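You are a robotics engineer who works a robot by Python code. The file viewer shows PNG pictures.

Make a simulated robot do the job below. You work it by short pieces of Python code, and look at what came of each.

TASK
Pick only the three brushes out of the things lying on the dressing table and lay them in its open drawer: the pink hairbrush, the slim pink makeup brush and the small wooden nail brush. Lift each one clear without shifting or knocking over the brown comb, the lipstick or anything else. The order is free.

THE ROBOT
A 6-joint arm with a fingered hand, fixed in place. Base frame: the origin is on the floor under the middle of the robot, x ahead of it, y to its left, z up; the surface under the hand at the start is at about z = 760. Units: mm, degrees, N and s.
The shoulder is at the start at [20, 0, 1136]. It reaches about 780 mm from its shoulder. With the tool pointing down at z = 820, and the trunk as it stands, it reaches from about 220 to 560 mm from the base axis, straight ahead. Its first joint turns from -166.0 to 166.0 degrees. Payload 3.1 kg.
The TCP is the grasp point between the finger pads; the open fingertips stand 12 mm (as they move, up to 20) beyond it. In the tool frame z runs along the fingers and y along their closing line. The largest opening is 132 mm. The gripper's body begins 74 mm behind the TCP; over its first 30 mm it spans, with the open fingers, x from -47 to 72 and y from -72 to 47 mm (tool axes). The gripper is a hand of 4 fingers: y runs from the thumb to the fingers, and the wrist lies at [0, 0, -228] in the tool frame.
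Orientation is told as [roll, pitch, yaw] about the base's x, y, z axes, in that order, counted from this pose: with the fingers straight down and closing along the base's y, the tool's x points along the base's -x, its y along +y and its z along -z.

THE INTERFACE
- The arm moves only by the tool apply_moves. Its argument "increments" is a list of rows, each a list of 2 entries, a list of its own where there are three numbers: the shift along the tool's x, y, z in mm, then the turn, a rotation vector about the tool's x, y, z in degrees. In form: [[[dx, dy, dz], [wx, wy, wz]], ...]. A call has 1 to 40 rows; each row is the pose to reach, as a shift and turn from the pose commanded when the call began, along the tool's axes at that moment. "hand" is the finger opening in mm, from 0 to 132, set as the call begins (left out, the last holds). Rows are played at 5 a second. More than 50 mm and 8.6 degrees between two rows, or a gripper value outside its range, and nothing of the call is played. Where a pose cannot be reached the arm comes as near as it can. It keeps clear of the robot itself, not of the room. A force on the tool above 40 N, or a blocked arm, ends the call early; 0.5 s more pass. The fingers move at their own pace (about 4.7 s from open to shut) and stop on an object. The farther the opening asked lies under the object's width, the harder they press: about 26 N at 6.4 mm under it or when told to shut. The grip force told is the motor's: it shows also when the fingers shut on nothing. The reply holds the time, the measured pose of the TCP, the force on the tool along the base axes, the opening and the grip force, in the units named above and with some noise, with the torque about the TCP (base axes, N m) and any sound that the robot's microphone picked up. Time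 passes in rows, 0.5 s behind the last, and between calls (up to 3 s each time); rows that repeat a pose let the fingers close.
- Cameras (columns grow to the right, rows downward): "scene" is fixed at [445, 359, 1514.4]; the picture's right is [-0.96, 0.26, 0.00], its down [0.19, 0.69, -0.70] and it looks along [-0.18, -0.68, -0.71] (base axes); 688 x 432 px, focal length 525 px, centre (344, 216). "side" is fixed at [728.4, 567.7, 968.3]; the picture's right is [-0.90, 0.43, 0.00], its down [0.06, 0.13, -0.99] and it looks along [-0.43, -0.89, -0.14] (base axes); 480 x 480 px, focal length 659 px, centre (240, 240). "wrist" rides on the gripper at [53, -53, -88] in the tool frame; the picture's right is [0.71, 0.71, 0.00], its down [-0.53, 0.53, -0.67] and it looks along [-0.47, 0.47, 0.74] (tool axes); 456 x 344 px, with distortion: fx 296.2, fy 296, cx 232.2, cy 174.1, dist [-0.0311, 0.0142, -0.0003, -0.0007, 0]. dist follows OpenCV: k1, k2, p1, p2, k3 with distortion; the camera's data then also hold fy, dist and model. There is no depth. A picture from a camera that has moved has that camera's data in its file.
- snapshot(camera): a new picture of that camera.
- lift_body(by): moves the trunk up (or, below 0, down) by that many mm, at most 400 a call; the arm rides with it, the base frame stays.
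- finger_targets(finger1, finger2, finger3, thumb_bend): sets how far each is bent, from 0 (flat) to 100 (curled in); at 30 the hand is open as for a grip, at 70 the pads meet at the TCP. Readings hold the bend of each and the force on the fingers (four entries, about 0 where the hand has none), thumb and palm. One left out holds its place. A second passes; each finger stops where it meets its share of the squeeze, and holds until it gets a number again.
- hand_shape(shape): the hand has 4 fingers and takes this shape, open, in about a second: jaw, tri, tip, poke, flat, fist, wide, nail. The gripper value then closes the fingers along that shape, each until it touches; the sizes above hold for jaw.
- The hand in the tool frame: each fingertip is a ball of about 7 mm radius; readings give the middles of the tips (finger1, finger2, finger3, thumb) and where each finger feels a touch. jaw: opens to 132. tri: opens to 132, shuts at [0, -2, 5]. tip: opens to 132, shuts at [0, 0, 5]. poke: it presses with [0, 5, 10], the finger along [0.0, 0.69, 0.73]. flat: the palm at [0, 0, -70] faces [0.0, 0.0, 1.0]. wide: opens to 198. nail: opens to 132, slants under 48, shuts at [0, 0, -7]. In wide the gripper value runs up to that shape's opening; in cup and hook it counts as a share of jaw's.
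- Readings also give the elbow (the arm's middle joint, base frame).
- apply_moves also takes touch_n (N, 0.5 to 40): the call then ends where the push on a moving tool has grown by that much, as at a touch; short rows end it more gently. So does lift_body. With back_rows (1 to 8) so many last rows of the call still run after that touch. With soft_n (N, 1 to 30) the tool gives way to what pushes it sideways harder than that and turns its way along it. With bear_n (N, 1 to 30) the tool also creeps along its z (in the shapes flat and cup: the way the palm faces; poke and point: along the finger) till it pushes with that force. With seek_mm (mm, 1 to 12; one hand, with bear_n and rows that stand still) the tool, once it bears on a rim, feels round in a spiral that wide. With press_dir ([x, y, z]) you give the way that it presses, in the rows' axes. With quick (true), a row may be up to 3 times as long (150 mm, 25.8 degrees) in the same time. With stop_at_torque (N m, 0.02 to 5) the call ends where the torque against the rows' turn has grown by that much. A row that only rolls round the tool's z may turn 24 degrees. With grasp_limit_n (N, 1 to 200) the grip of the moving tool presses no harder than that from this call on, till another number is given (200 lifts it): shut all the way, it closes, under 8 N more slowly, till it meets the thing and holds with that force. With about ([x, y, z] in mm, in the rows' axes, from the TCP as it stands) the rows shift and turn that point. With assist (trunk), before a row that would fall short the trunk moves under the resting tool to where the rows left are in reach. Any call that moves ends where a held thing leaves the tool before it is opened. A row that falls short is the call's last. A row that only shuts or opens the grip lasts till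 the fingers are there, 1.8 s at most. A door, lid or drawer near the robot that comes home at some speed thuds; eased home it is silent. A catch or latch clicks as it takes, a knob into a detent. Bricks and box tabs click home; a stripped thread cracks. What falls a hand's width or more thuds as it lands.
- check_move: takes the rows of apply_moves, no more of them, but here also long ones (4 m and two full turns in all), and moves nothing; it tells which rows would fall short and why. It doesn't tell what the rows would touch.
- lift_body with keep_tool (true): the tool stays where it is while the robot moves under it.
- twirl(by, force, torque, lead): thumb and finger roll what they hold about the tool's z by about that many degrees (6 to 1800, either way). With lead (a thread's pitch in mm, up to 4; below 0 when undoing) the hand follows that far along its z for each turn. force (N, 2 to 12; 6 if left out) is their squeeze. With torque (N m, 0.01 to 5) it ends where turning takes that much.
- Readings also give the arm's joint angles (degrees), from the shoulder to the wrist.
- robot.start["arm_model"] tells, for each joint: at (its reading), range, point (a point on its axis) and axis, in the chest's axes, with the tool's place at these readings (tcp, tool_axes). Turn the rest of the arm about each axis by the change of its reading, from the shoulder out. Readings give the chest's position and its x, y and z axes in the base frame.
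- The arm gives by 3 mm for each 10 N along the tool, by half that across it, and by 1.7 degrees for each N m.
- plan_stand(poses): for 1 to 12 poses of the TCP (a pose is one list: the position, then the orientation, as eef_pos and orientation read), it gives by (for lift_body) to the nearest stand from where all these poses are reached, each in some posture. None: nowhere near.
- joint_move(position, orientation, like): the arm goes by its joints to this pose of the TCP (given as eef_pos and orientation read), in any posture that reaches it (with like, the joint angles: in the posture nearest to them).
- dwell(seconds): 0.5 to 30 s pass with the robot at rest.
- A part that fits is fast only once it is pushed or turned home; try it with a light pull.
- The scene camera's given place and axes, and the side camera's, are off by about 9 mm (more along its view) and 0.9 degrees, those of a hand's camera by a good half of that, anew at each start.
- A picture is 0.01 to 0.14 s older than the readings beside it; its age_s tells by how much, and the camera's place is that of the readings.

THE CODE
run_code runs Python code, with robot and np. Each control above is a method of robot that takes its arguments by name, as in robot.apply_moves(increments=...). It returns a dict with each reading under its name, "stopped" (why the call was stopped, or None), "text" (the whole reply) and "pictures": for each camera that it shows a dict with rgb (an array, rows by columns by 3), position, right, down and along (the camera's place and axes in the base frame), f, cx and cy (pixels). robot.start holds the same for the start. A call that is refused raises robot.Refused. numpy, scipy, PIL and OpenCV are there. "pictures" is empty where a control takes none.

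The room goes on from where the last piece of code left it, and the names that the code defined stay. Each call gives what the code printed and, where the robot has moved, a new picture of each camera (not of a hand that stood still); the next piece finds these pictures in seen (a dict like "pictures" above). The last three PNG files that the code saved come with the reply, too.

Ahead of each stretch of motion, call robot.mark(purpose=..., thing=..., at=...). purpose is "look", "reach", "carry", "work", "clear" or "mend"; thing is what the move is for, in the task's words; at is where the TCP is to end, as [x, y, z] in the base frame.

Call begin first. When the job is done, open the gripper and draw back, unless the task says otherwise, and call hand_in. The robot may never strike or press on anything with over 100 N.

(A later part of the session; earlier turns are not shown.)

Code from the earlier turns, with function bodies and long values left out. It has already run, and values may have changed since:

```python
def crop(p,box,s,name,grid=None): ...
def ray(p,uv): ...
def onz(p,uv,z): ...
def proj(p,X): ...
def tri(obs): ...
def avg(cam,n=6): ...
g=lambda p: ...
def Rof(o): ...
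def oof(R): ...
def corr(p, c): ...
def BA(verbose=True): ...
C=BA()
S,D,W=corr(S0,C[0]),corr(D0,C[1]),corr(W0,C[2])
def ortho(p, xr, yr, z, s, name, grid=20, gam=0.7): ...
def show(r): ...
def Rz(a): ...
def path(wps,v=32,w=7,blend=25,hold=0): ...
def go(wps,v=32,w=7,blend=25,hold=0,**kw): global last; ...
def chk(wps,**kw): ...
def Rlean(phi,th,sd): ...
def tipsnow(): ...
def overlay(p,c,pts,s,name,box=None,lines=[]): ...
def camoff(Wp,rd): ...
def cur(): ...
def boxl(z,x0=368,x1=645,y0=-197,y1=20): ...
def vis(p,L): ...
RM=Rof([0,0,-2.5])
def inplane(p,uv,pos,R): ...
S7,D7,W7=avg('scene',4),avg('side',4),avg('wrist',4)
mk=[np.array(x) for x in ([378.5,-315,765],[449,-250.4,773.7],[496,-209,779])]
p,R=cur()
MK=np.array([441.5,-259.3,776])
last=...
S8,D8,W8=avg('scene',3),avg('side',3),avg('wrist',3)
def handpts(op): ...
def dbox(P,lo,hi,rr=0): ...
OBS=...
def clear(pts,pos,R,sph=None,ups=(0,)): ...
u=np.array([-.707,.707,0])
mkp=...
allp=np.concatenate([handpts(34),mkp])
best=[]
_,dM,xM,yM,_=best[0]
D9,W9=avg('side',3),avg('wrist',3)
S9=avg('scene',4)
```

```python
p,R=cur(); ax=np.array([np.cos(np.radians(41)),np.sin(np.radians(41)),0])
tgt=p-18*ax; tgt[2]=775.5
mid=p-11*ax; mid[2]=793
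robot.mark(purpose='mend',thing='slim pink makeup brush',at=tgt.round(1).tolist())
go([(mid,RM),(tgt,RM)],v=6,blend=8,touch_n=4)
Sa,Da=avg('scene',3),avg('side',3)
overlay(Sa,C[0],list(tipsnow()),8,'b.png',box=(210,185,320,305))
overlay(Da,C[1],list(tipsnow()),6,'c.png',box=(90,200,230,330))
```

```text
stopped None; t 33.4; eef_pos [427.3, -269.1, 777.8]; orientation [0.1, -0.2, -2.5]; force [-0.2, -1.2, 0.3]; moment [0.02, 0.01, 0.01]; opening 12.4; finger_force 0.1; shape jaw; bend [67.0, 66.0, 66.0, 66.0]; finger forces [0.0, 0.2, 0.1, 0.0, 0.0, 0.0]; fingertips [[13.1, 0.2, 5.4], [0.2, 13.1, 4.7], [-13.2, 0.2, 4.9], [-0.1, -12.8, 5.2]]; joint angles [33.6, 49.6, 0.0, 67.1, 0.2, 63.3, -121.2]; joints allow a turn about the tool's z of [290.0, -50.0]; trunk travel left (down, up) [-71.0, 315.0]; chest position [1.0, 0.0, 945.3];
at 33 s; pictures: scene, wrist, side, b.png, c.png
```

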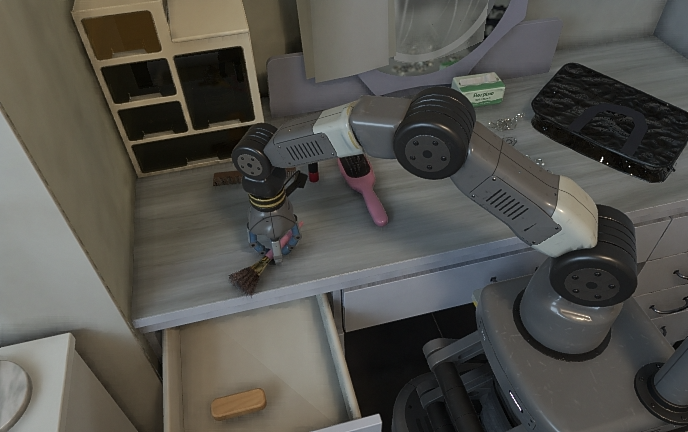

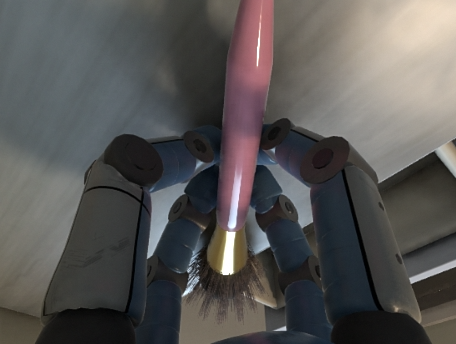

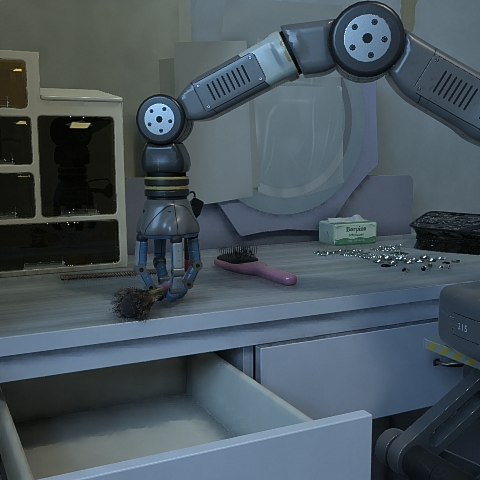

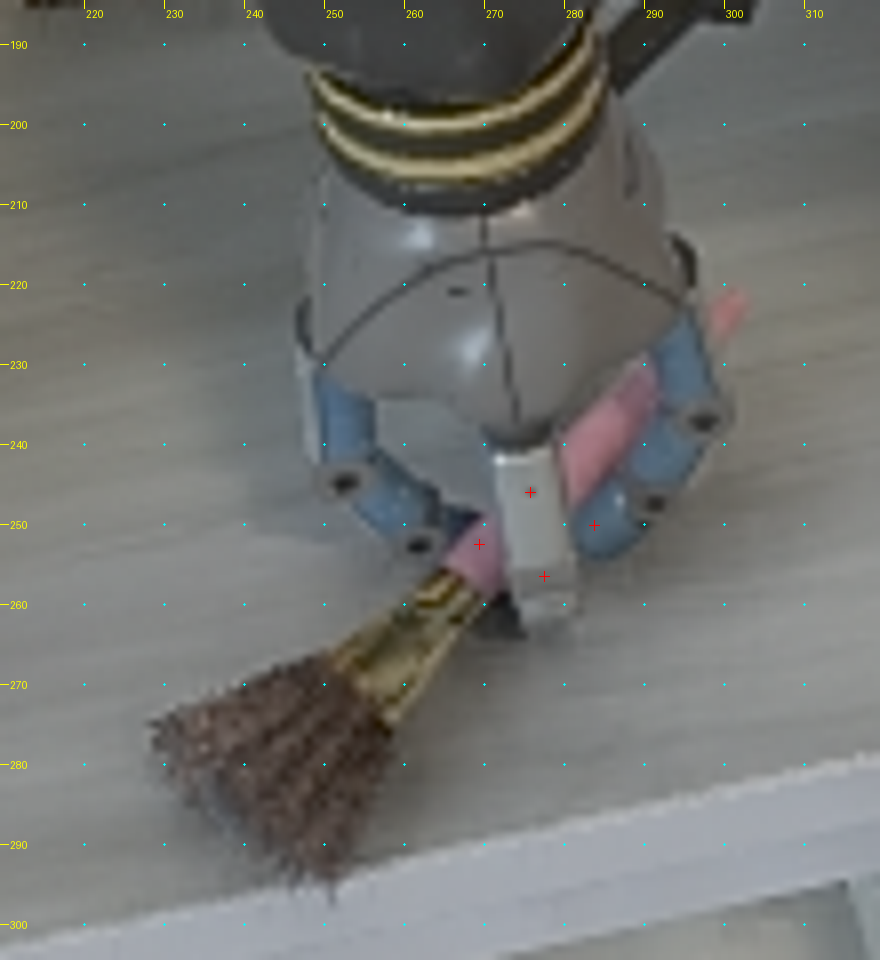

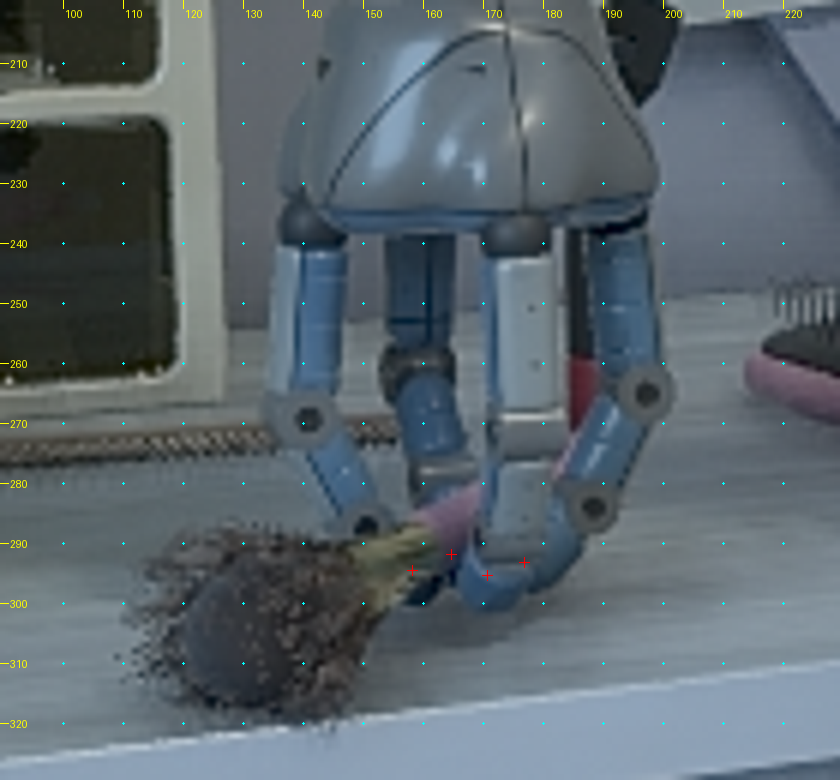

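```python
last=robot.apply_moves(increments=[[[0,0,2],[0,0,0]]]+[[[0,0,3],[0,0,0]]]*5,hand=48); show(last)
Sa,Da,Wa=avg('scene',4),avg('side',4),avg('wrist',4)
overlay(Wa,np.zeros(6),list(tipsnow()),3,'a.png')
overlay(Sa,C[0],list(tipsnow()),8,'b.png',box=(210,185,320,305))
overlay(Da,C[1],list(tipsnow()),8,'c.png',box=(90,250,210,330))
```

```text
stopped None; t 34.8; eef_pos [426.4, -268.4, 774.9]; orientation [0.1, -0.2, -2.5]; force [0.0, 1.0, -0.4]; mean force [0.41, 0.01, -0.08]; moment [-0.01, 0.04, 0.01]; opening 47.7; finger_force 0.1; shape jaw; bend [56.0, 55.0, 55.0, 55.0]; finger forces [0.0, 0.0, 0.0, 0.1, 0.0, 0.1]; fingertips [[30.6, -0.1, 4.8], [0.5, 31.7, 4.8], [-31.3, 0.6, 5.0], [0.4, -31.3, 5.7]]; joint angles [33.6, 49.8, 0.0, 67.4, 0.2, 62.8, -121.1]; joints allow a turn about the tool's z of [290.0, -50.0]; trunk travel left (down, up) [-71.0, 315.0]; chest position [1.0, 0.0, 945.3];
at 35 s; pictures: scene, wrist, side, a.png, b.png, c.png
```

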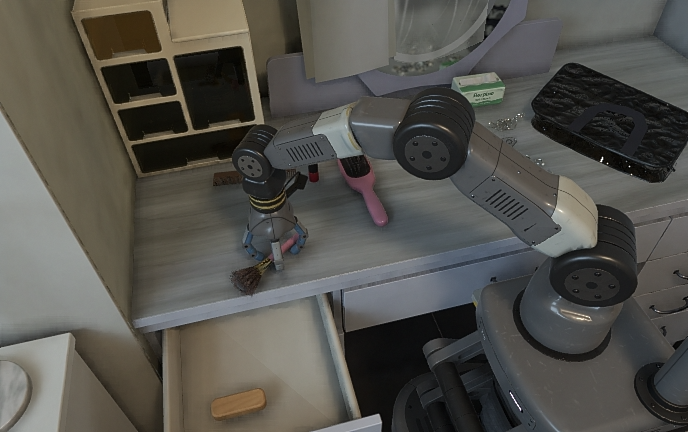

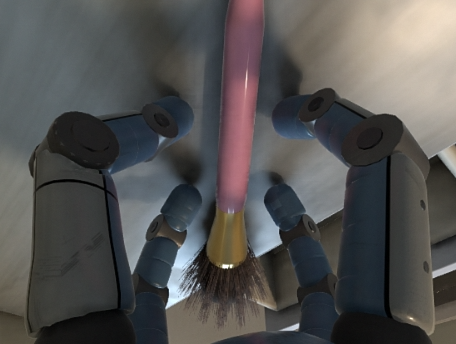

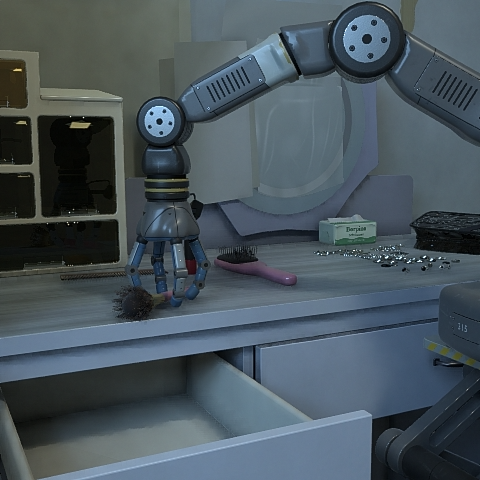

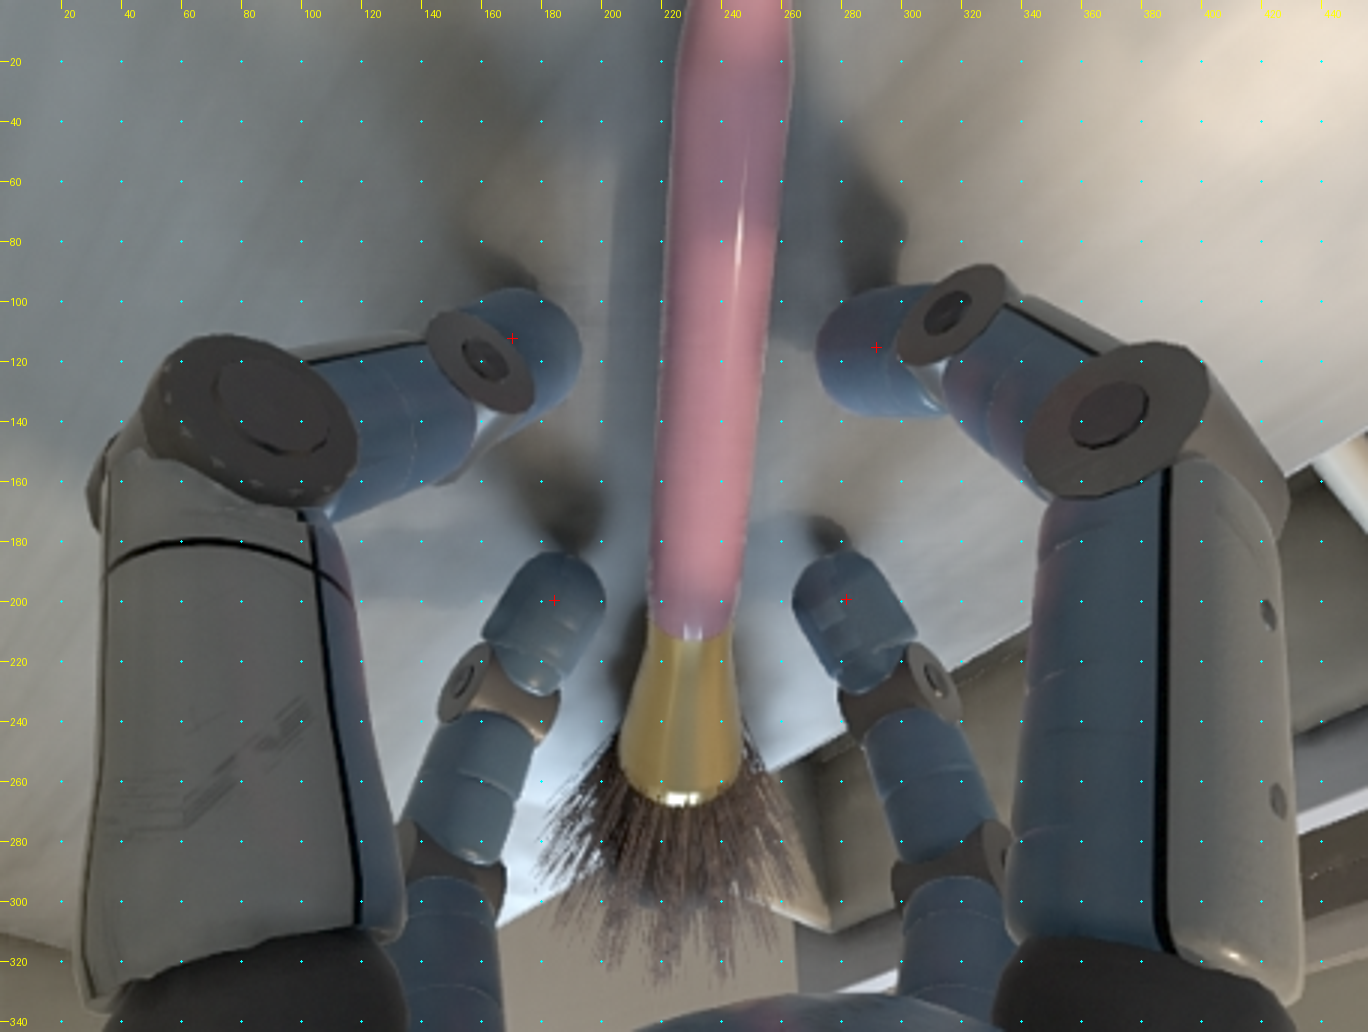

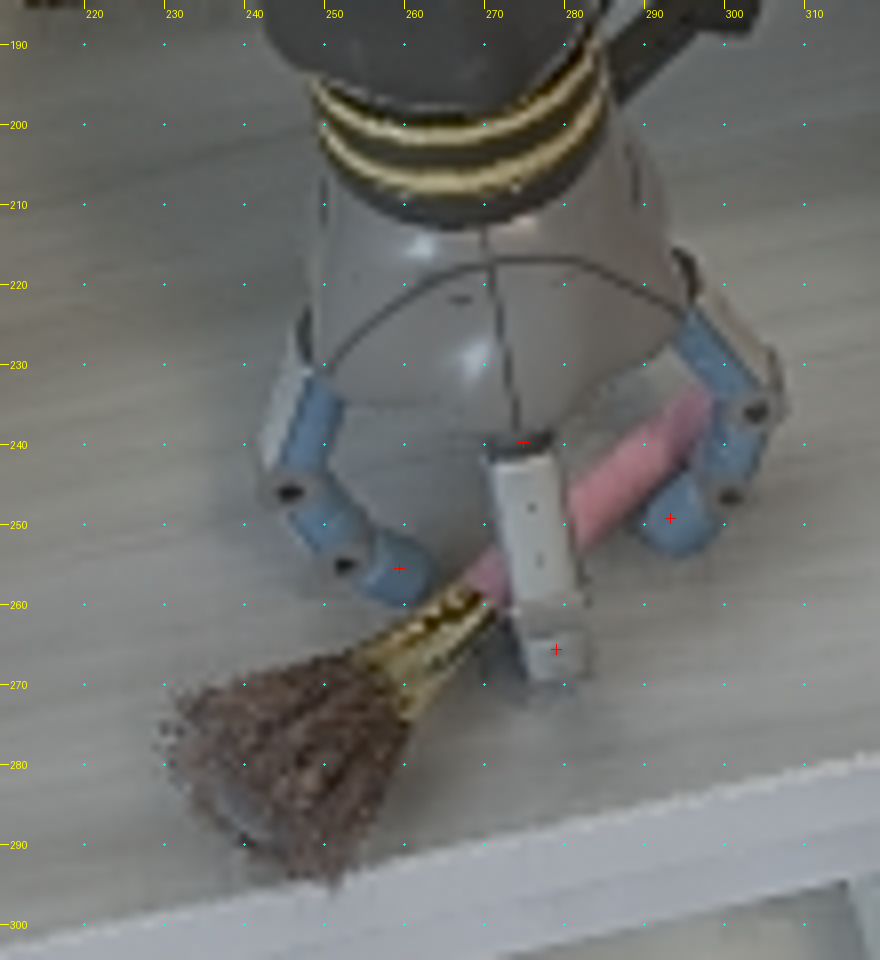

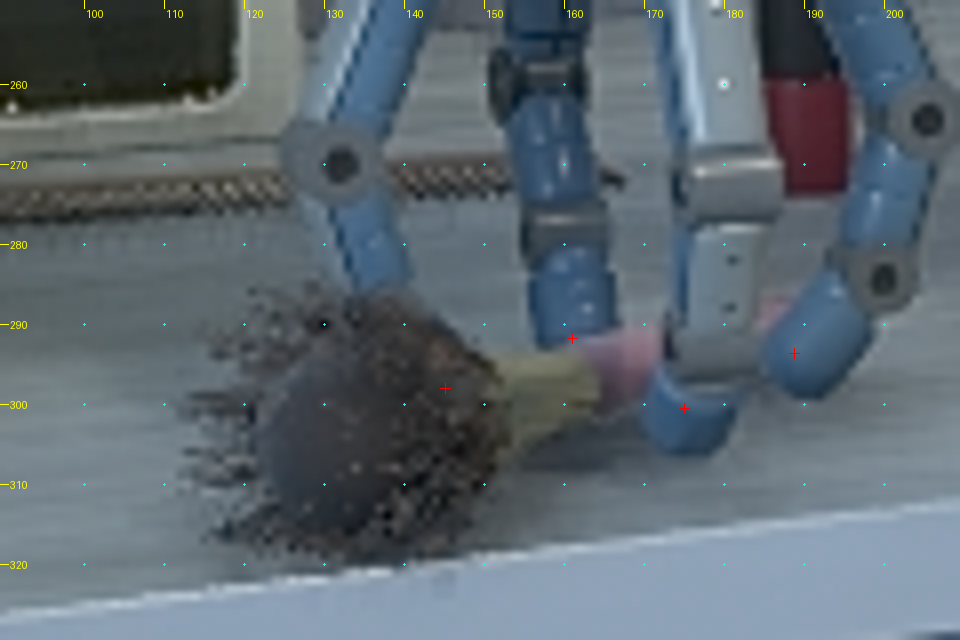

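```python
F0=tri([(S,(269.6,259.3)),(D,(162,297)),(Wa,(230.3,203))]);F1=tri([(S,(257,270)),(D,(149.5,300)),(Wa,(226.3,252))]);print(F0,F1)
print(onz(Wa,(243.5,30),768),onz(Wa,(239.5,100),770.5),onz(Wa,(233,180),773),onz(Wa,(226.3,252),777),cur()[0])
def finger(op=None,bend=None):
    if op is not None:
        rt=op/2+7; return [(rt,5,7.5),(rt+12,-8,8),(47+(rt-24)*.5,-35,10),(33,-73,11)]
    t={0:(99,-12),8:(93,-6.4),15:(87,-2),24:(79,3)}[bend]
    return [(t[0],t[1],7.5),(t[0]*.8+33*.2+1,t[1]*.8-73*.2,8),(t[0]*.45+33*.55+1,t[1]*.45-73*.55,10),(33,-73,11)]
def handp(chs):
    out=[]
    for ang,ch in zip((0,90,180,270),chs):
        c,s=np.cos(np.radians(ang)),np.sin(np.radians(ang))
        for A,B in zip(ch,ch[1:]):
            for q in np.linspace(A,B,4): out.append([q[0]*c,q[0]*s,q[1],q[2]])
    return np.concatenate([out,handpts(30)[48:]])
res={}
for sg in (-1,1):   # head along tool sg*x
    mkp=np.array([[sg*s,0,5-s*.09,rr] for s,rr in [(-100,4),(-80,6),(-50,7),(-20,7),(5,9),(22,11),(38,18),(52,26)]])
    allp=np.concatenate([handp([finger(bend=8),finger(32),finger(bend=8),finger(32)]),mkp]); 
    for name,ds in(('+x',range(-20,41,5)),('-x',range(160,221,5))):
      for lane,ys in (('front',range(-70,-36,3)),('back',range(-136,-100,3))):
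        best=[]
        for d in ds:
            for x in range(450,505,4):
                for y in ys:
                    c=clear(allp,np.array([x,y,604.]),Rof([0,0,d if sg<0 else d+180]),ups=(0,60,120))
                    best.append((min(c.values()),d,x,y,c))
        best.sort(key=lambda b:-b[0]); print('mk',sg,name,lane,best[0])
hbo=[(-128,0,12),(-105,0,15),(-80,0,14),(-55,0,14),(-35,8,10),(-15,19,9),(0,22,9),(30,25,9),(60,22,9),(80,12,9),(86,0,9)]
for sg in (-1,1):
    hbp=np.array([[sg*s,j*w,5,rr] for s,w,rr in hbo for j in(-1,1)])
    allp=np.concatenate([handp([finger(bend=0),finger(74),finger(bend=0),finger(74)]),hbp]); 
    for name,ds in(('+x',range(-60,61,5)),('-x',range(120,241,5))):
      for lane,ys in (('front',range(-85,-40,3)),('back',range(-136,-85,3))):
        best=[]
        for d in ds:
            for x in range(430,540,5):
                for y in ys:
                    c=clear(allp,np.array([x,y,599.]),Rof([0,0,d if sg<0 else d+180]),ups=(0,60,120))
                    best.append((min(c.values()),d,x,y,c))
        best.sort(key=lambda b:-b[0]); print('hb',sg,name,lane,best[0])
```

```text
(array([ 442.7, -254.6,  773.1]), [0.5, 1.6, 1.6]) (array([ 467.6, -233.8,  776.6]), [0.5, 2.5, 2.4])
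[ 388.86 -300.11  768.  ] [ 405.62 -285.99  770.5 ] [ 433.12 -263.76  773.  ] [ 470.09 -234.47  777.  ] [ 428.02 -269.24  775.07]
mk -1 +x front (8.4, 40, 454, -64, {'right': 8.4, 'left': 113.3, 'front': 16.7, 'panel': 28.7, 'table': 34.7, 'nail': 9.7})
mk -1 +x back (7.0, -20, 470, -136, {'right': 7.0, 'left': 81.1, 'front': 102.3, 'panel': 114.3, 'table': 7.3, 'nail': 8.3})
mk -1 -x front (5.0, 205, 462, -70, {'right': 5.2, 'left': 89.4, 'front': 5.0, 'panel': 8.3, 'table': 74.9, 'nail': 8.1})
mk -1 -x back (12.4, 185, 478, -127, {'right': 12.9, 'left': 64.4, 'front': 69.1, 'panel': 79.2, 'table': 13.7, 'nail': 12.4})
mk 1 +x front (2.4, 40, 450, -70, {'right': 4.4, 'left': 117.3, 'front': 2.4, 'panel': 3.7, 'table': 58.7, 'nail': 5.6})
mk 1 +x back (8.2, -5, 478, -130, {'right': 9.4, 'left': 67.9, 'front': 81.8, 'panel': 92.2, 'table': 10.7, 'nail': 8.2})
mk 1 -x front (10.3, 220, 454, -70, {'right': 10.3, 'left': 111.4, 'front': 21.7, 'panel': 33.7, 'table': 28.7, 'nail': 12.4})
mk 1 -x back (8.9, 170, 474, -109, {'right': 9.9, 'left': 69.5, 'front': 73.2, 'panel': 85.2, 'table': 23.8, 'nail': 8.9})
hb -1 +x front (-0.2, 60, 445, -73, {'right': 4.0, 'left': 141.6, 'front': -0.2, 'panel': 11.8, 'table': 1.1, 'nail': 0.0})
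hb -1 +x back (-3.7, -50, 460, -94, {'right': 0.7, 'left': 114.9, 'front': 3.9, 'panel': 15.9, 'table': 19.7, 'nail': -3.7})
hb -1 -x front (10.6, 130, 450, -76, {'right': 13.9, 'left': 98.4, 'front': 12.7, 'panel': 24.7, 'table': 10.9, 'nail': 10.6})
hb -1 -x back (8.0, 230, 445, -100, {'right': 8.9, 'left': 106.7, 'front': 9.9, 'panel': 21.9, 'table': 13.7, 'nail': 8.0})
hb 1 +x front (-0.2, 60, 445, -73, {'right': 4.0, 'left': 141.6, 'front': -0.2, 'panel': 9.1, 'table': 1.1, 'nail': 0.0})
hb 1 +x back (-1.0, -60, 440, -103, {'right': -1.0, 'left': 110.8, 'front': 0.1, 'panel': 12.1, 'table': 0.8, 'nail': 0.5})
hb 1 -x front (3.9, 220, 455, -79, {'right': 6.7, 'left': 80.9, 'front': 4.7, 'panel': 16.7, 'table': 19.7, 'nail': 3.9})
hb 1 -x back (5.5, 225, 450, -88, {'right': 7.5, 'left': 93.5, 'front': 5.5, 'panel': 17.5, 'table': 10.4, 'nail': 7.4})
at 35 s; pictures: scene, wrist, side
```

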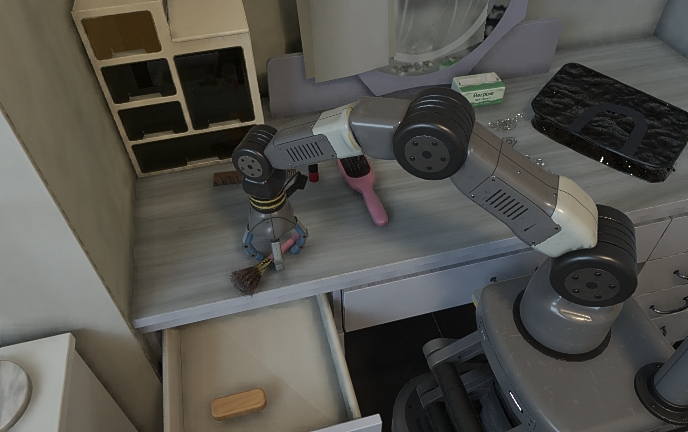

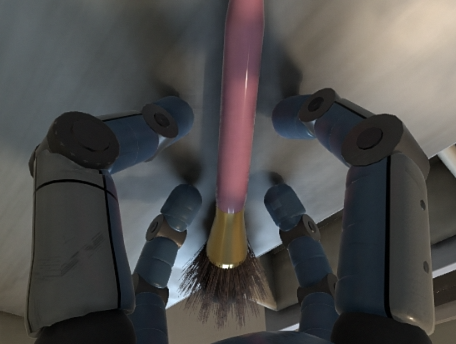

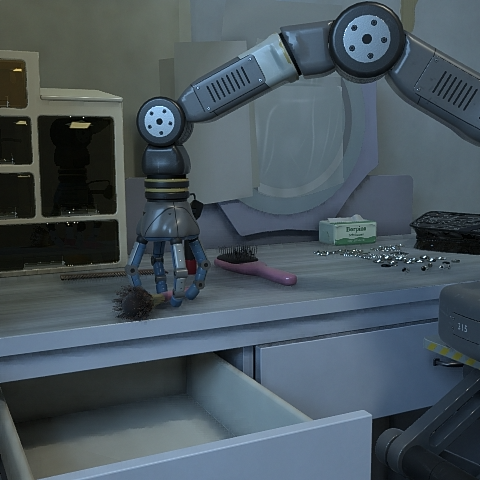

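```python
def Rl2(phi,th,sd): return Rlean(phi,th,sd)@Rz(180)   # tool +x along the far direction
ax=np.array([np.cos(np.radians(39.3)),np.sin(np.radians(39.3)),0])
RK=Rl2(39.3,5,0); MKc=np.array([443.6,-255.3,773.0])+8*ax; MK=MKc-5*RK[:,2]
p,R=cur()
wps=[(p+[2,2,45],Rof([0,0,-6])),(MK-47*RK[:,2],RK)]
t=chk(wps,v=20,w=8.3,blend=12); print(MK,oof(RK))
if t.startswith('every'):
    robot.mark(purpose='mend',thing='slim pink makeup brush',at=MK.round(1).tolist())
    go(wps,v=20,w=8.3,blend=12,hand=36,grasp_limit_n=8)
    last=robot.finger_targets(finger1=0,finger3=0); show(last)
```

```text
21 every row is in reach
fingertips at the last pose, as now bent (base frame): [[470.0, -234.0, 822.0], [466.0, -277.0, 819.0], [422.0, -272.0, 817.0], [427.0, -229.0, 819.0]]
[ 449.45 -250.51  777.98] [   0.     5.  -140.7]
stopped None; t 39.3; eef_pos [446.1, -252.9, 824.6]; orientation [0.1, 4.7, -140.8]; force [-0.4, 0.8, 0.5]; moment [0.03, -0.01, -0.01]; opening 36.4; finger_force 0.0; shape jaw; bend [59.0, 59.0, 59.0, 59.0]; finger forces [0.0, 0.0, 0.1, 0.1, 0.0, 0.1]; fingertips [[25.4, 0.2, 5.3], [-0.1, 25.4, 5.4], [-24.3, 0.2, 6.0], [-0.1, -24.3, 5.4]]; joint angles [32.8, 46.5, 0.0, 63.0, 4.8, 69.1, 16.3]; joints allow a turn about the tool's z of [150.0, -180.0]; trunk travel left (down, up) [-71.0, 315.0]; chest position [0.9, 0.0, 945.3]; 
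stopped None; t 40.5; eef_pos [446.2, -253.0, 824.6]; orientation [-0.1, 4.8, -140.6]; force [0.4, 0.6, -0.3]; mean force [0.43, -0.07, 0.11]; moment [0.0, -0.01, 0.0]; opening 33.2; finger_force 0.1; shape fingers; bend [48.0, 59.0, 49.0, 58.0]; finger forces [0.0, 0.0, 0.1, 0.0, 0.0, 0.0]; fingertips [[40.9, 0.2, 8.2], [-0.1, 25.4, 5.4], [-41.0, 0.4, 8.5], [-0.1, -24.3, 5.4]]; joint angles [32.9, 46.5, 0.0, 62.9, 4.9, 69.1, 16.1]; trunk travel left (down, up) [-71.0, 315.0]; chest position [1.0, 0.0, 945.3];
at 40 s; pictures: scene, wrist, side
```

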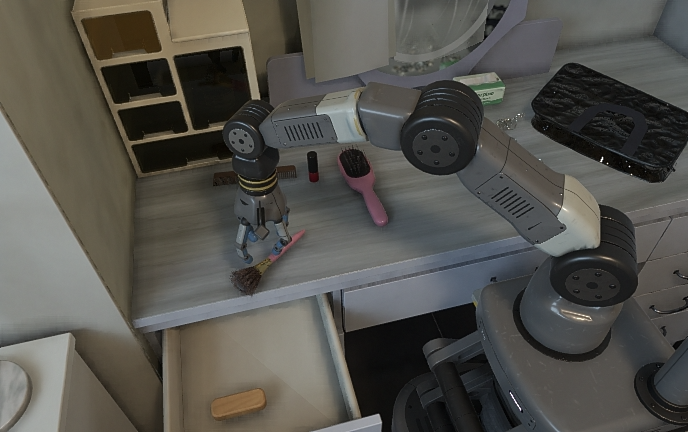

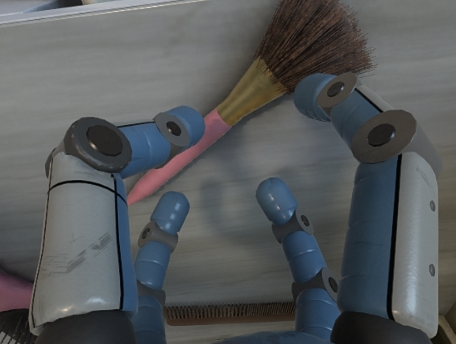

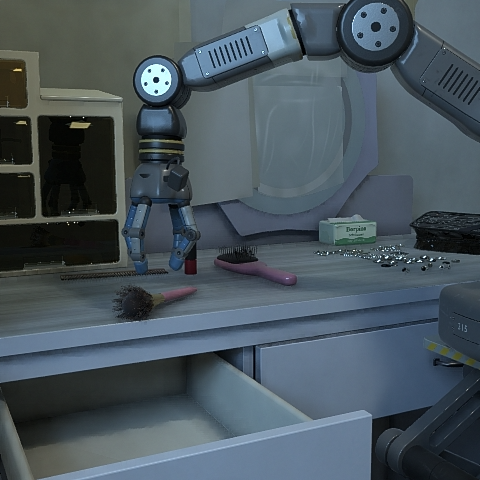

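```python
last=robot.dwell(seconds=3); show(last)
Sb,Db,Wb=avg('scene',5),avg('side',8),avg('wrist',4)
L=[MKc+ax*s+[0,0,.09*s+1] for s in (-104,-60,-8,0,23,55)]
overlay(Wb,np.zeros(6),list(tipsnow()[[1,3]])+L,3,'a.png',lines=[L])
overlay(Sb,C[0],list(tipsnow())+L,8,'b.png',box=(210,185,320,305))
overlay(Db,C[1],list(tipsnow())+L,10,'c.png',box=(90,245,210,330))
```

```text
stopped None; t 43.5; eef_pos [446.2, -253.0, 824.6]; orientation [-0.1, 4.8, -140.6]; force [-0.1, 0.3, -0.3]; mean force [0.18, 0.02, -0.03]; moment [-0.04, 0.02, 0.01]; opening 78.6; finger_force 0.1; shape fingers; bend [13.0, 59.0, 14.0, 59.0]; finger forces [0.1, 0.0, 0.1, 0.0, 0.0, 0.0]; fingertips [[89.8, 0.4, -6.8], [-0.1, 25.4, 5.4], [-89.3, 0.3, -6.1], [-0.1, -24.3, 5.4]]; joint angles [32.9, 46.5, 0.0, 62.9, 4.9, 69.1, 16.1]; trunk travel left (down, up) [-71.0, 315.0]; chest position [1.0, 0.0, 945.3];
at 43 s; pictures: scene, wrist, side, a.png, b.png, c.png
```

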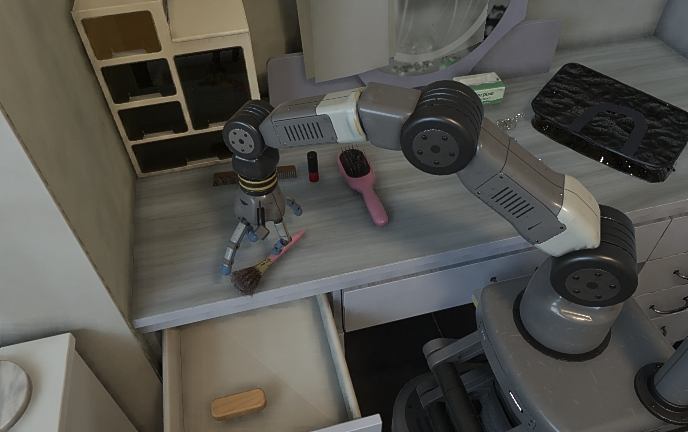

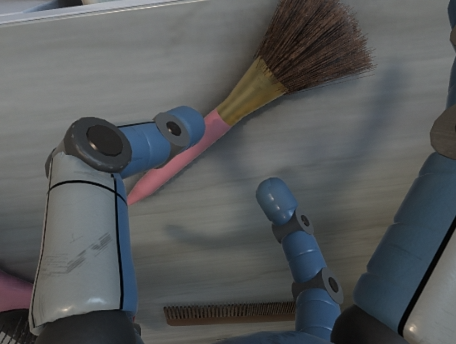

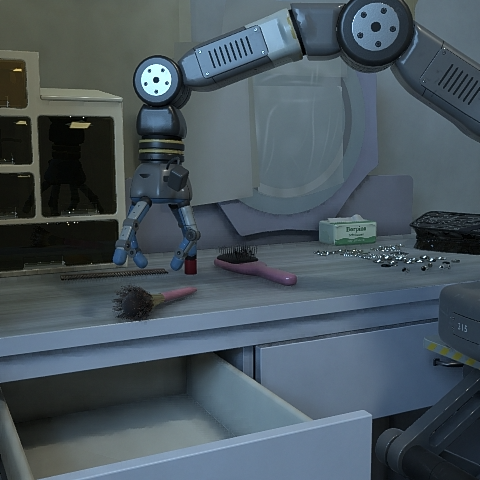

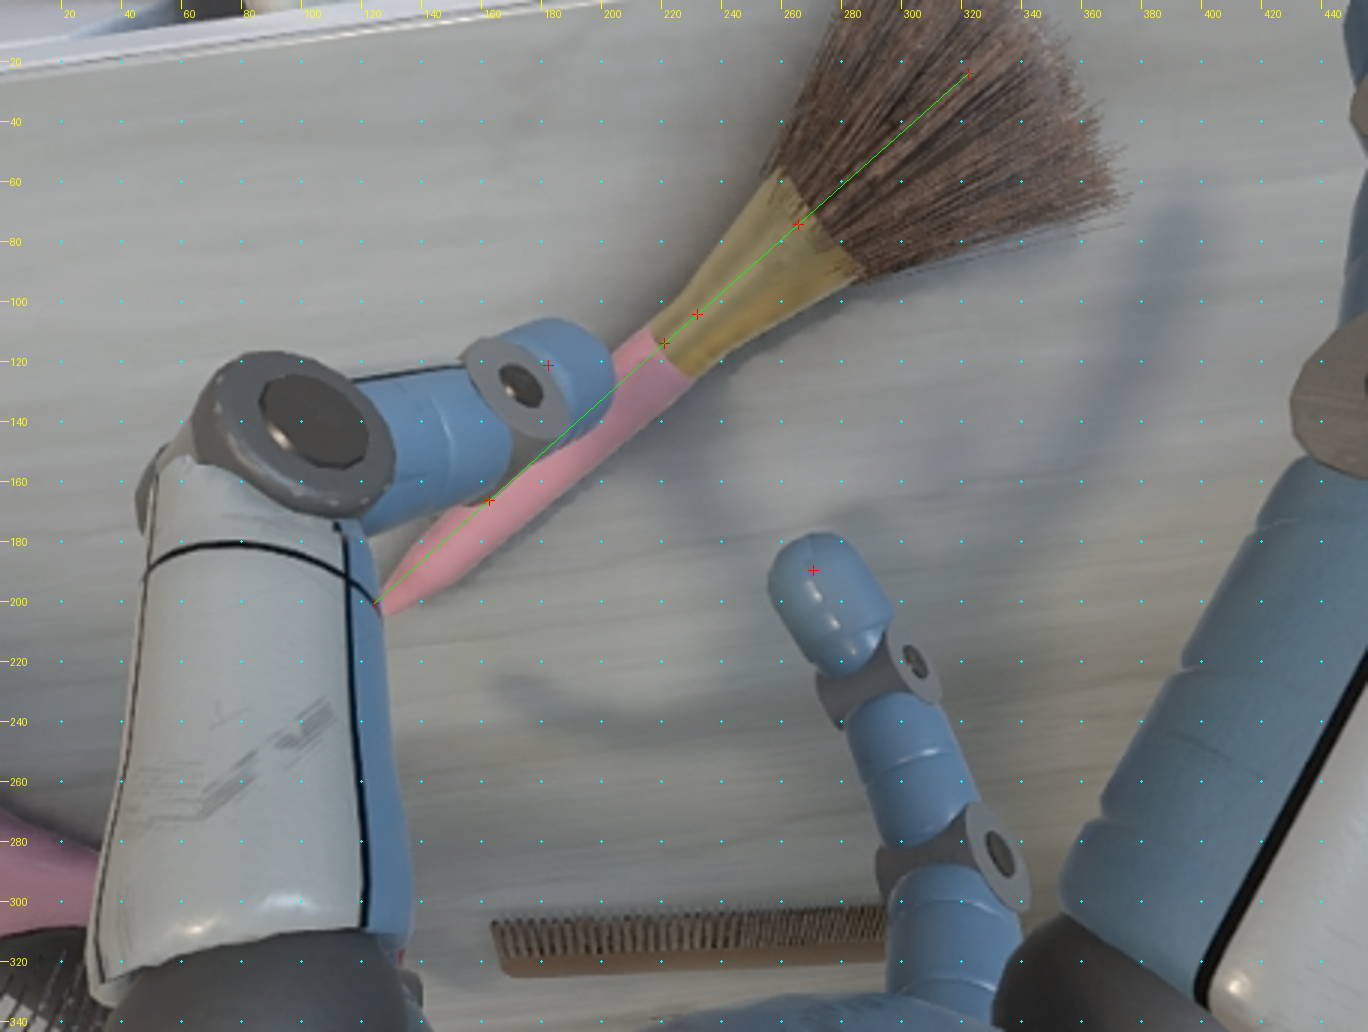

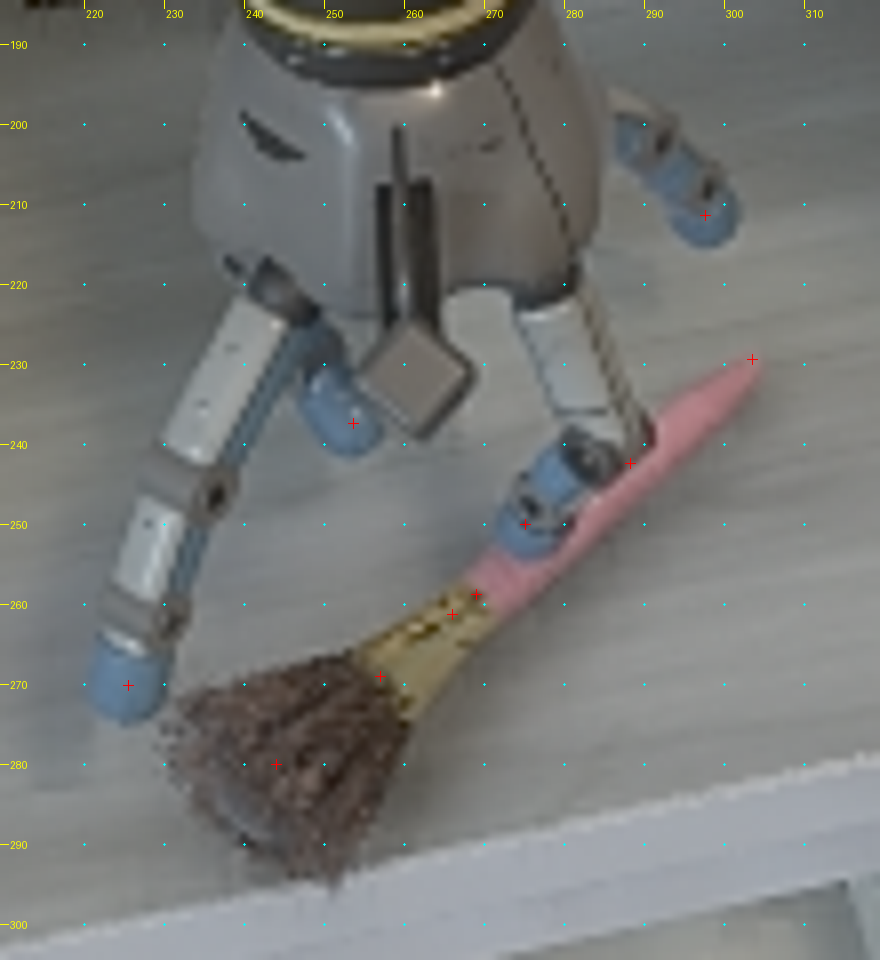

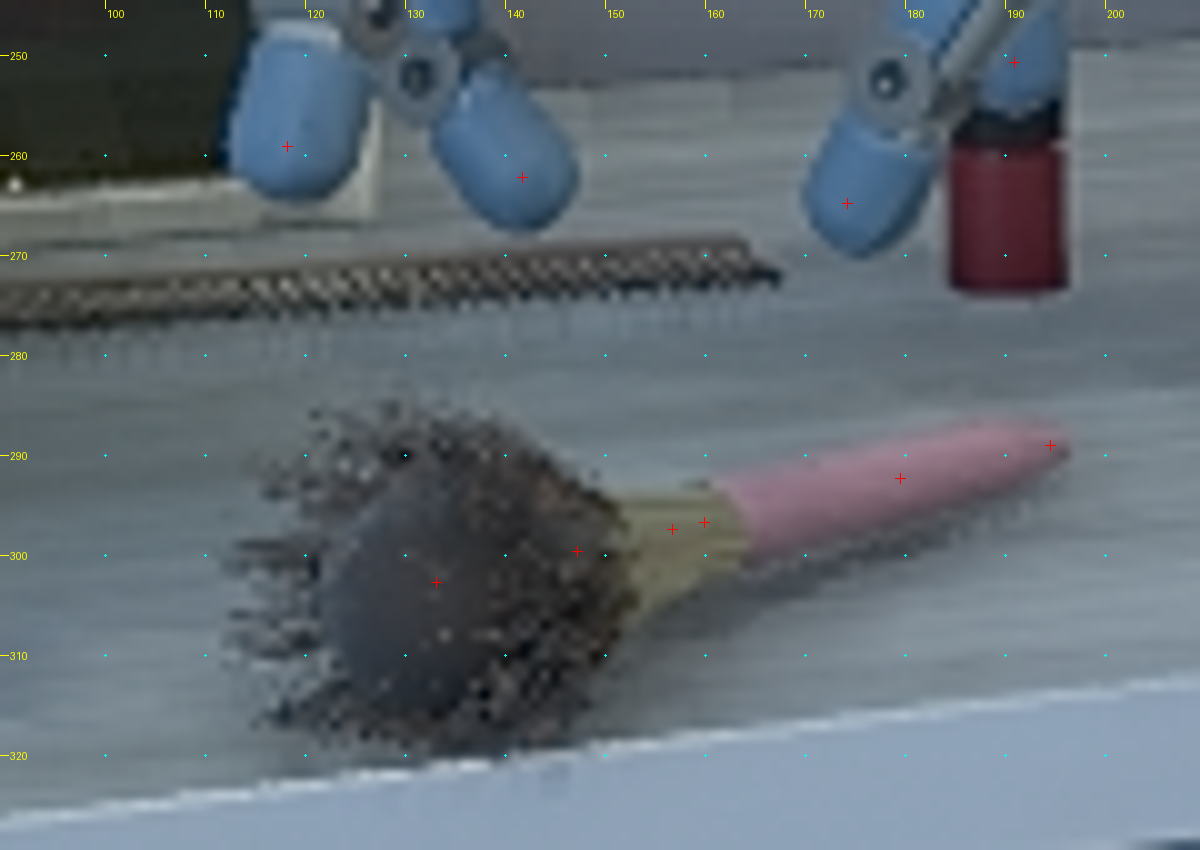

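```python
go([(MK-1*ax,RK)],v=11)
if not last['stopped']:
    last=robot.finger_targets(finger2=70,thumb_bend=70); show(last)
Db,Wb=avg('side',6),avg('wrist',3)
overlay(Wb,np.zeros(6),list(tipsnow()[[1,3]]),3,'a.png')
overlay(Db,C[1],list(tipsnow())+L,10,'c.png',box=(90,245,210,330))
```

```text
stopped None; t 45.2; eef_pos [449.0, -251.6, 777.0]; orientation [-0.1, 4.8, -140.6]; force [0.3, -0.2, -0.9]; moment [0.0, 0.01, -0.02]; opening 87.0; finger_force 0.2; shape fingers; bend [4.0, 59.0, 5.0, 59.0]; finger forces [0.1, 0.0, 0.0, 0.0, 0.0, 0.0]; fingertips [[98.2, 0.1, -10.7], [-0.1, 25.4, 5.4], [-96.7, 0.0, -10.4], [-0.1, -24.3, 5.4]]; joint angles [32.6, 50.3, 0.0, 65.9, 5.1, 62.4, 15.7]; joints allow a turn about the tool's z of [150.0, -180.0]; trunk travel left (down, up) [-71.0, 315.0]; chest position [1.0, 0.0, 945.3]; 
stopped None; t 46.5; eef_pos [449.0, -251.7, 777.3]; orientation [-0.1, 4.8, -140.6]; force [-0.8, 0.8, -0.5]; mean force [-0.14, -0.07, 0.27]; moment [0.0, 0.04, 0.01]; opening 84.9; finger_force 0.0; shape fingers; bend [4.0, 62.0, 5.0, 68.0]; finger forces [0.0, 0.0, 0.0, 0.1, 0.0, 0.1]; fingertips [[98.2, 0.1, -10.7], [0.3, 19.4, 7.2], [-97.1, 0.2, -10.5], [-0.1, -12.7, 7.4]]; joint angles [32.6, 50.3, 0.0, 65.9, 5.1, 62.4, 15.7]; trunk travel left (down, up) [-71.0, 315.0]; chest position [1.0, 0.0, 945.3];
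at 47 s; pictures: scene, wrist, side, a.png, c.png
```

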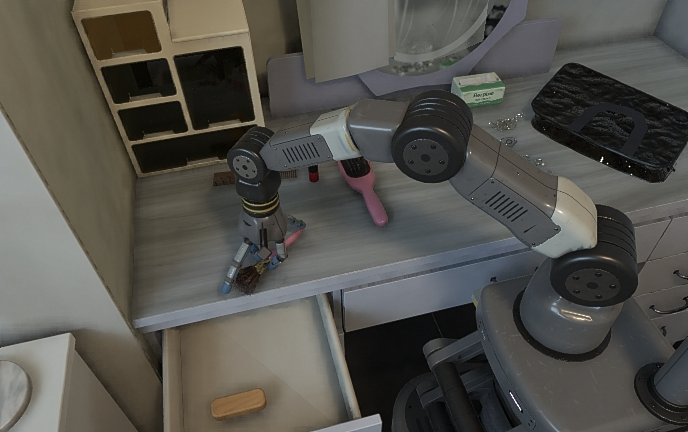

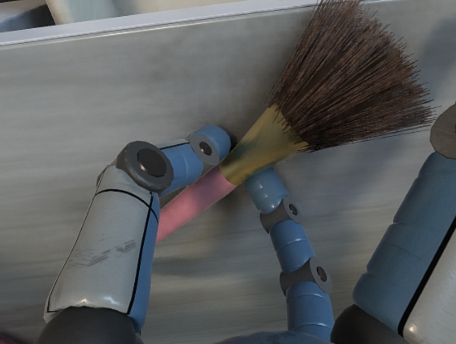

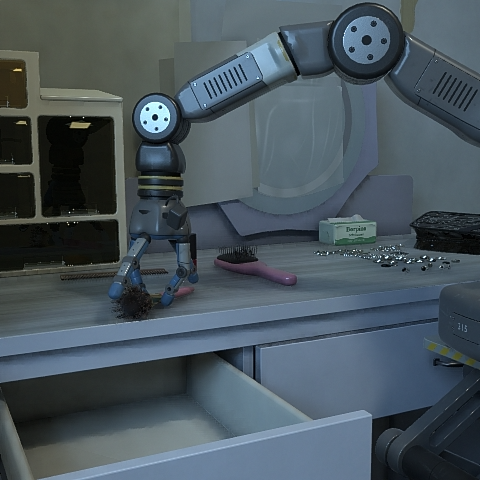

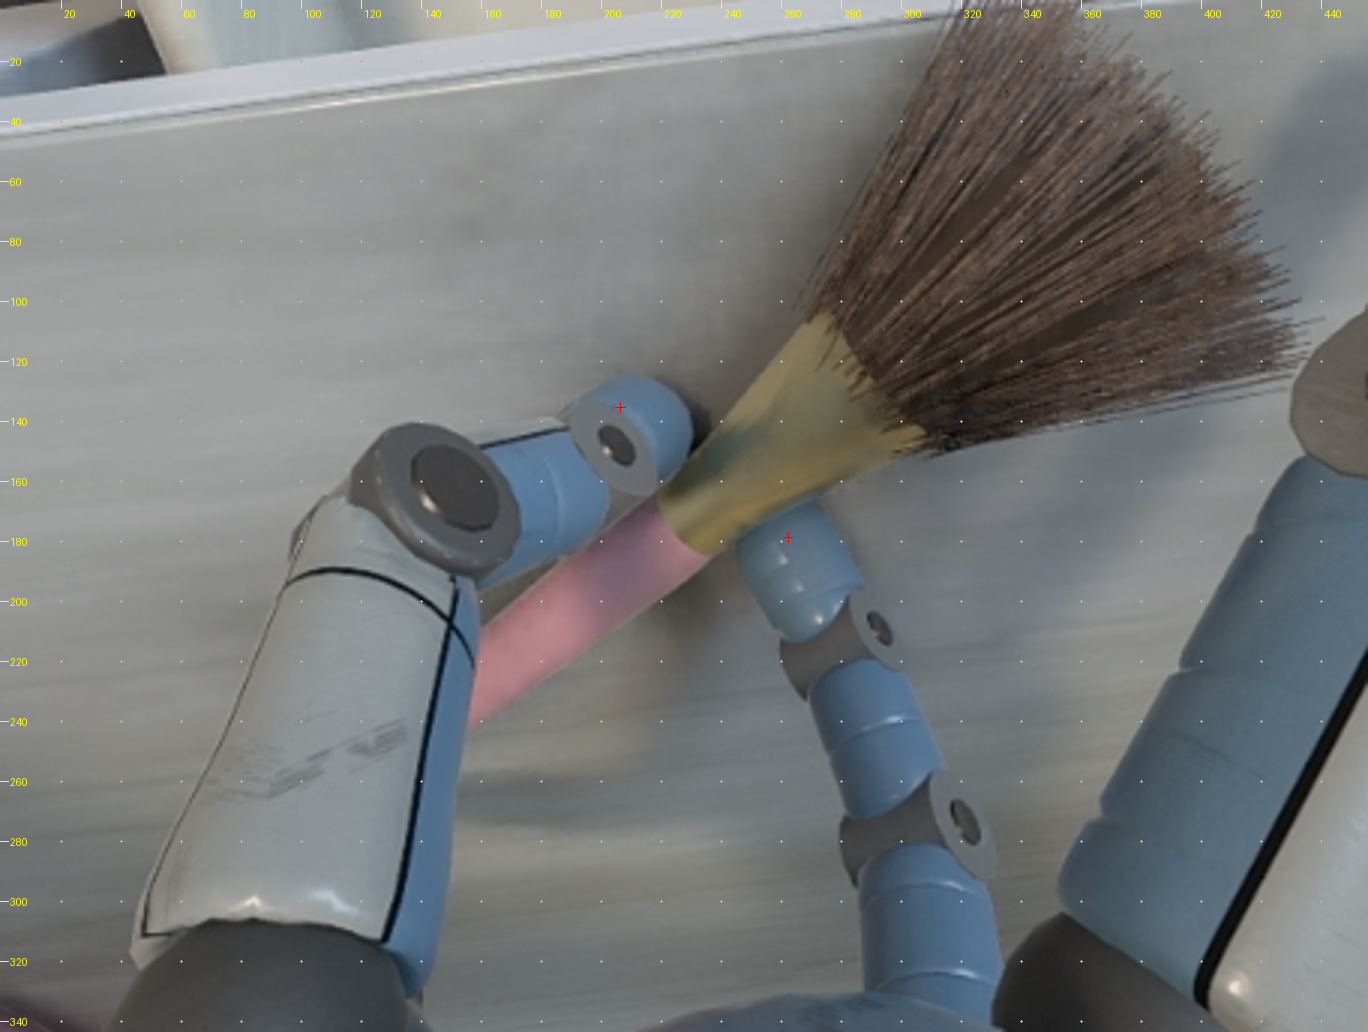

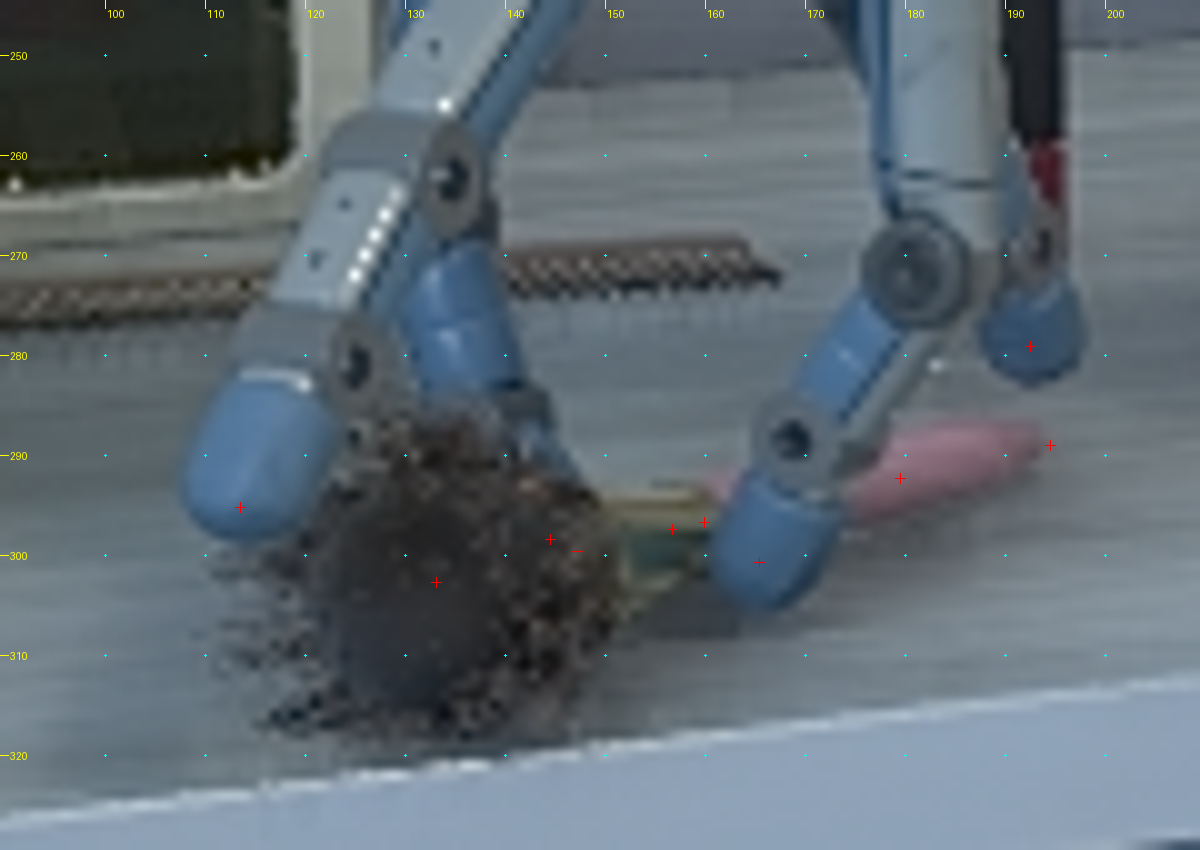

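```python
last=robot.finger_targets(finger2=63,thumb_bend=63); show(last)
last=robot.apply_moves(increments=[[[0,2,-2.3],[0,0,0]]]); show(last)
Db,Wb=avg('side',6),avg('wrist',3)
overlay(Wb,np.zeros(6),list(tipsnow()[[1,3]])+[tipsnow()[[1,3]].mean(0)],3,'a.png')
overlay(Db,C[1],list(tipsnow())+[tipsnow()[[1,3]].mean(0)],12,'c.png',box=(110,265,200,325))
```

```text
stopped None; t 48.0; eef_pos [449.0, -251.7, 777.4]; orientation [-0.1, 4.8, -140.6]; force [-0.4, 0.0, 0.5]; mean force [-0.17, 0.05, 0.03]; moment [0.02, 0.0, 0.04]; opening 85.5; finger_force 0.1; shape fingers; bend [4.0, 62.0, 5.0, 63.0]; finger forces [0.0, 0.1, 0.0, 0.0, 0.0, 0.0]; fingertips [[98.2, 0.1, -10.7], [0.5, 18.9, 5.8], [-97.1, 0.2, -10.5], [0.1, -18.0, 5.4]]; joint angles [32.6, 50.3, 0.0, 65.9, 5.1, 62.4, 15.7]; trunk travel left (down, up) [-71.0, 315.0]; chest position [1.0, 0.0, 945.3]; 
stopped None; t 48.5; eef_pos [449.1, -253.7, 781.9]; orientation [-0.1, 4.8, -140.6]; force [-0.2, -0.3, 0.1]; moment [-0.02, 0.01, -0.01]; opening 85.6; finger_force 0.2; shape fingers; bend [4.0, 63.0, 5.0, 63.0]; finger forces [0.0, 0.0, 0.1, 0.0, 0.0, 0.0]; fingertips [[98.2, 0.1, -10.7], [0.5, 18.9, 5.8], [-97.1, 0.2, -10.5], [0.1, -18.0, 5.4]]; joint angles [32.7, 50.4, 0.0, 65.0, 5.1, 63.1, 15.7]; joints allow a turn about the tool's z of [150.0, -180.0]; trunk travel left (down, up) [-71.0, 315.0]; chest position [1.0, 0.0, 945.3];
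at 48 s; pictures: scene, wrist, side, a.png, c.png
```

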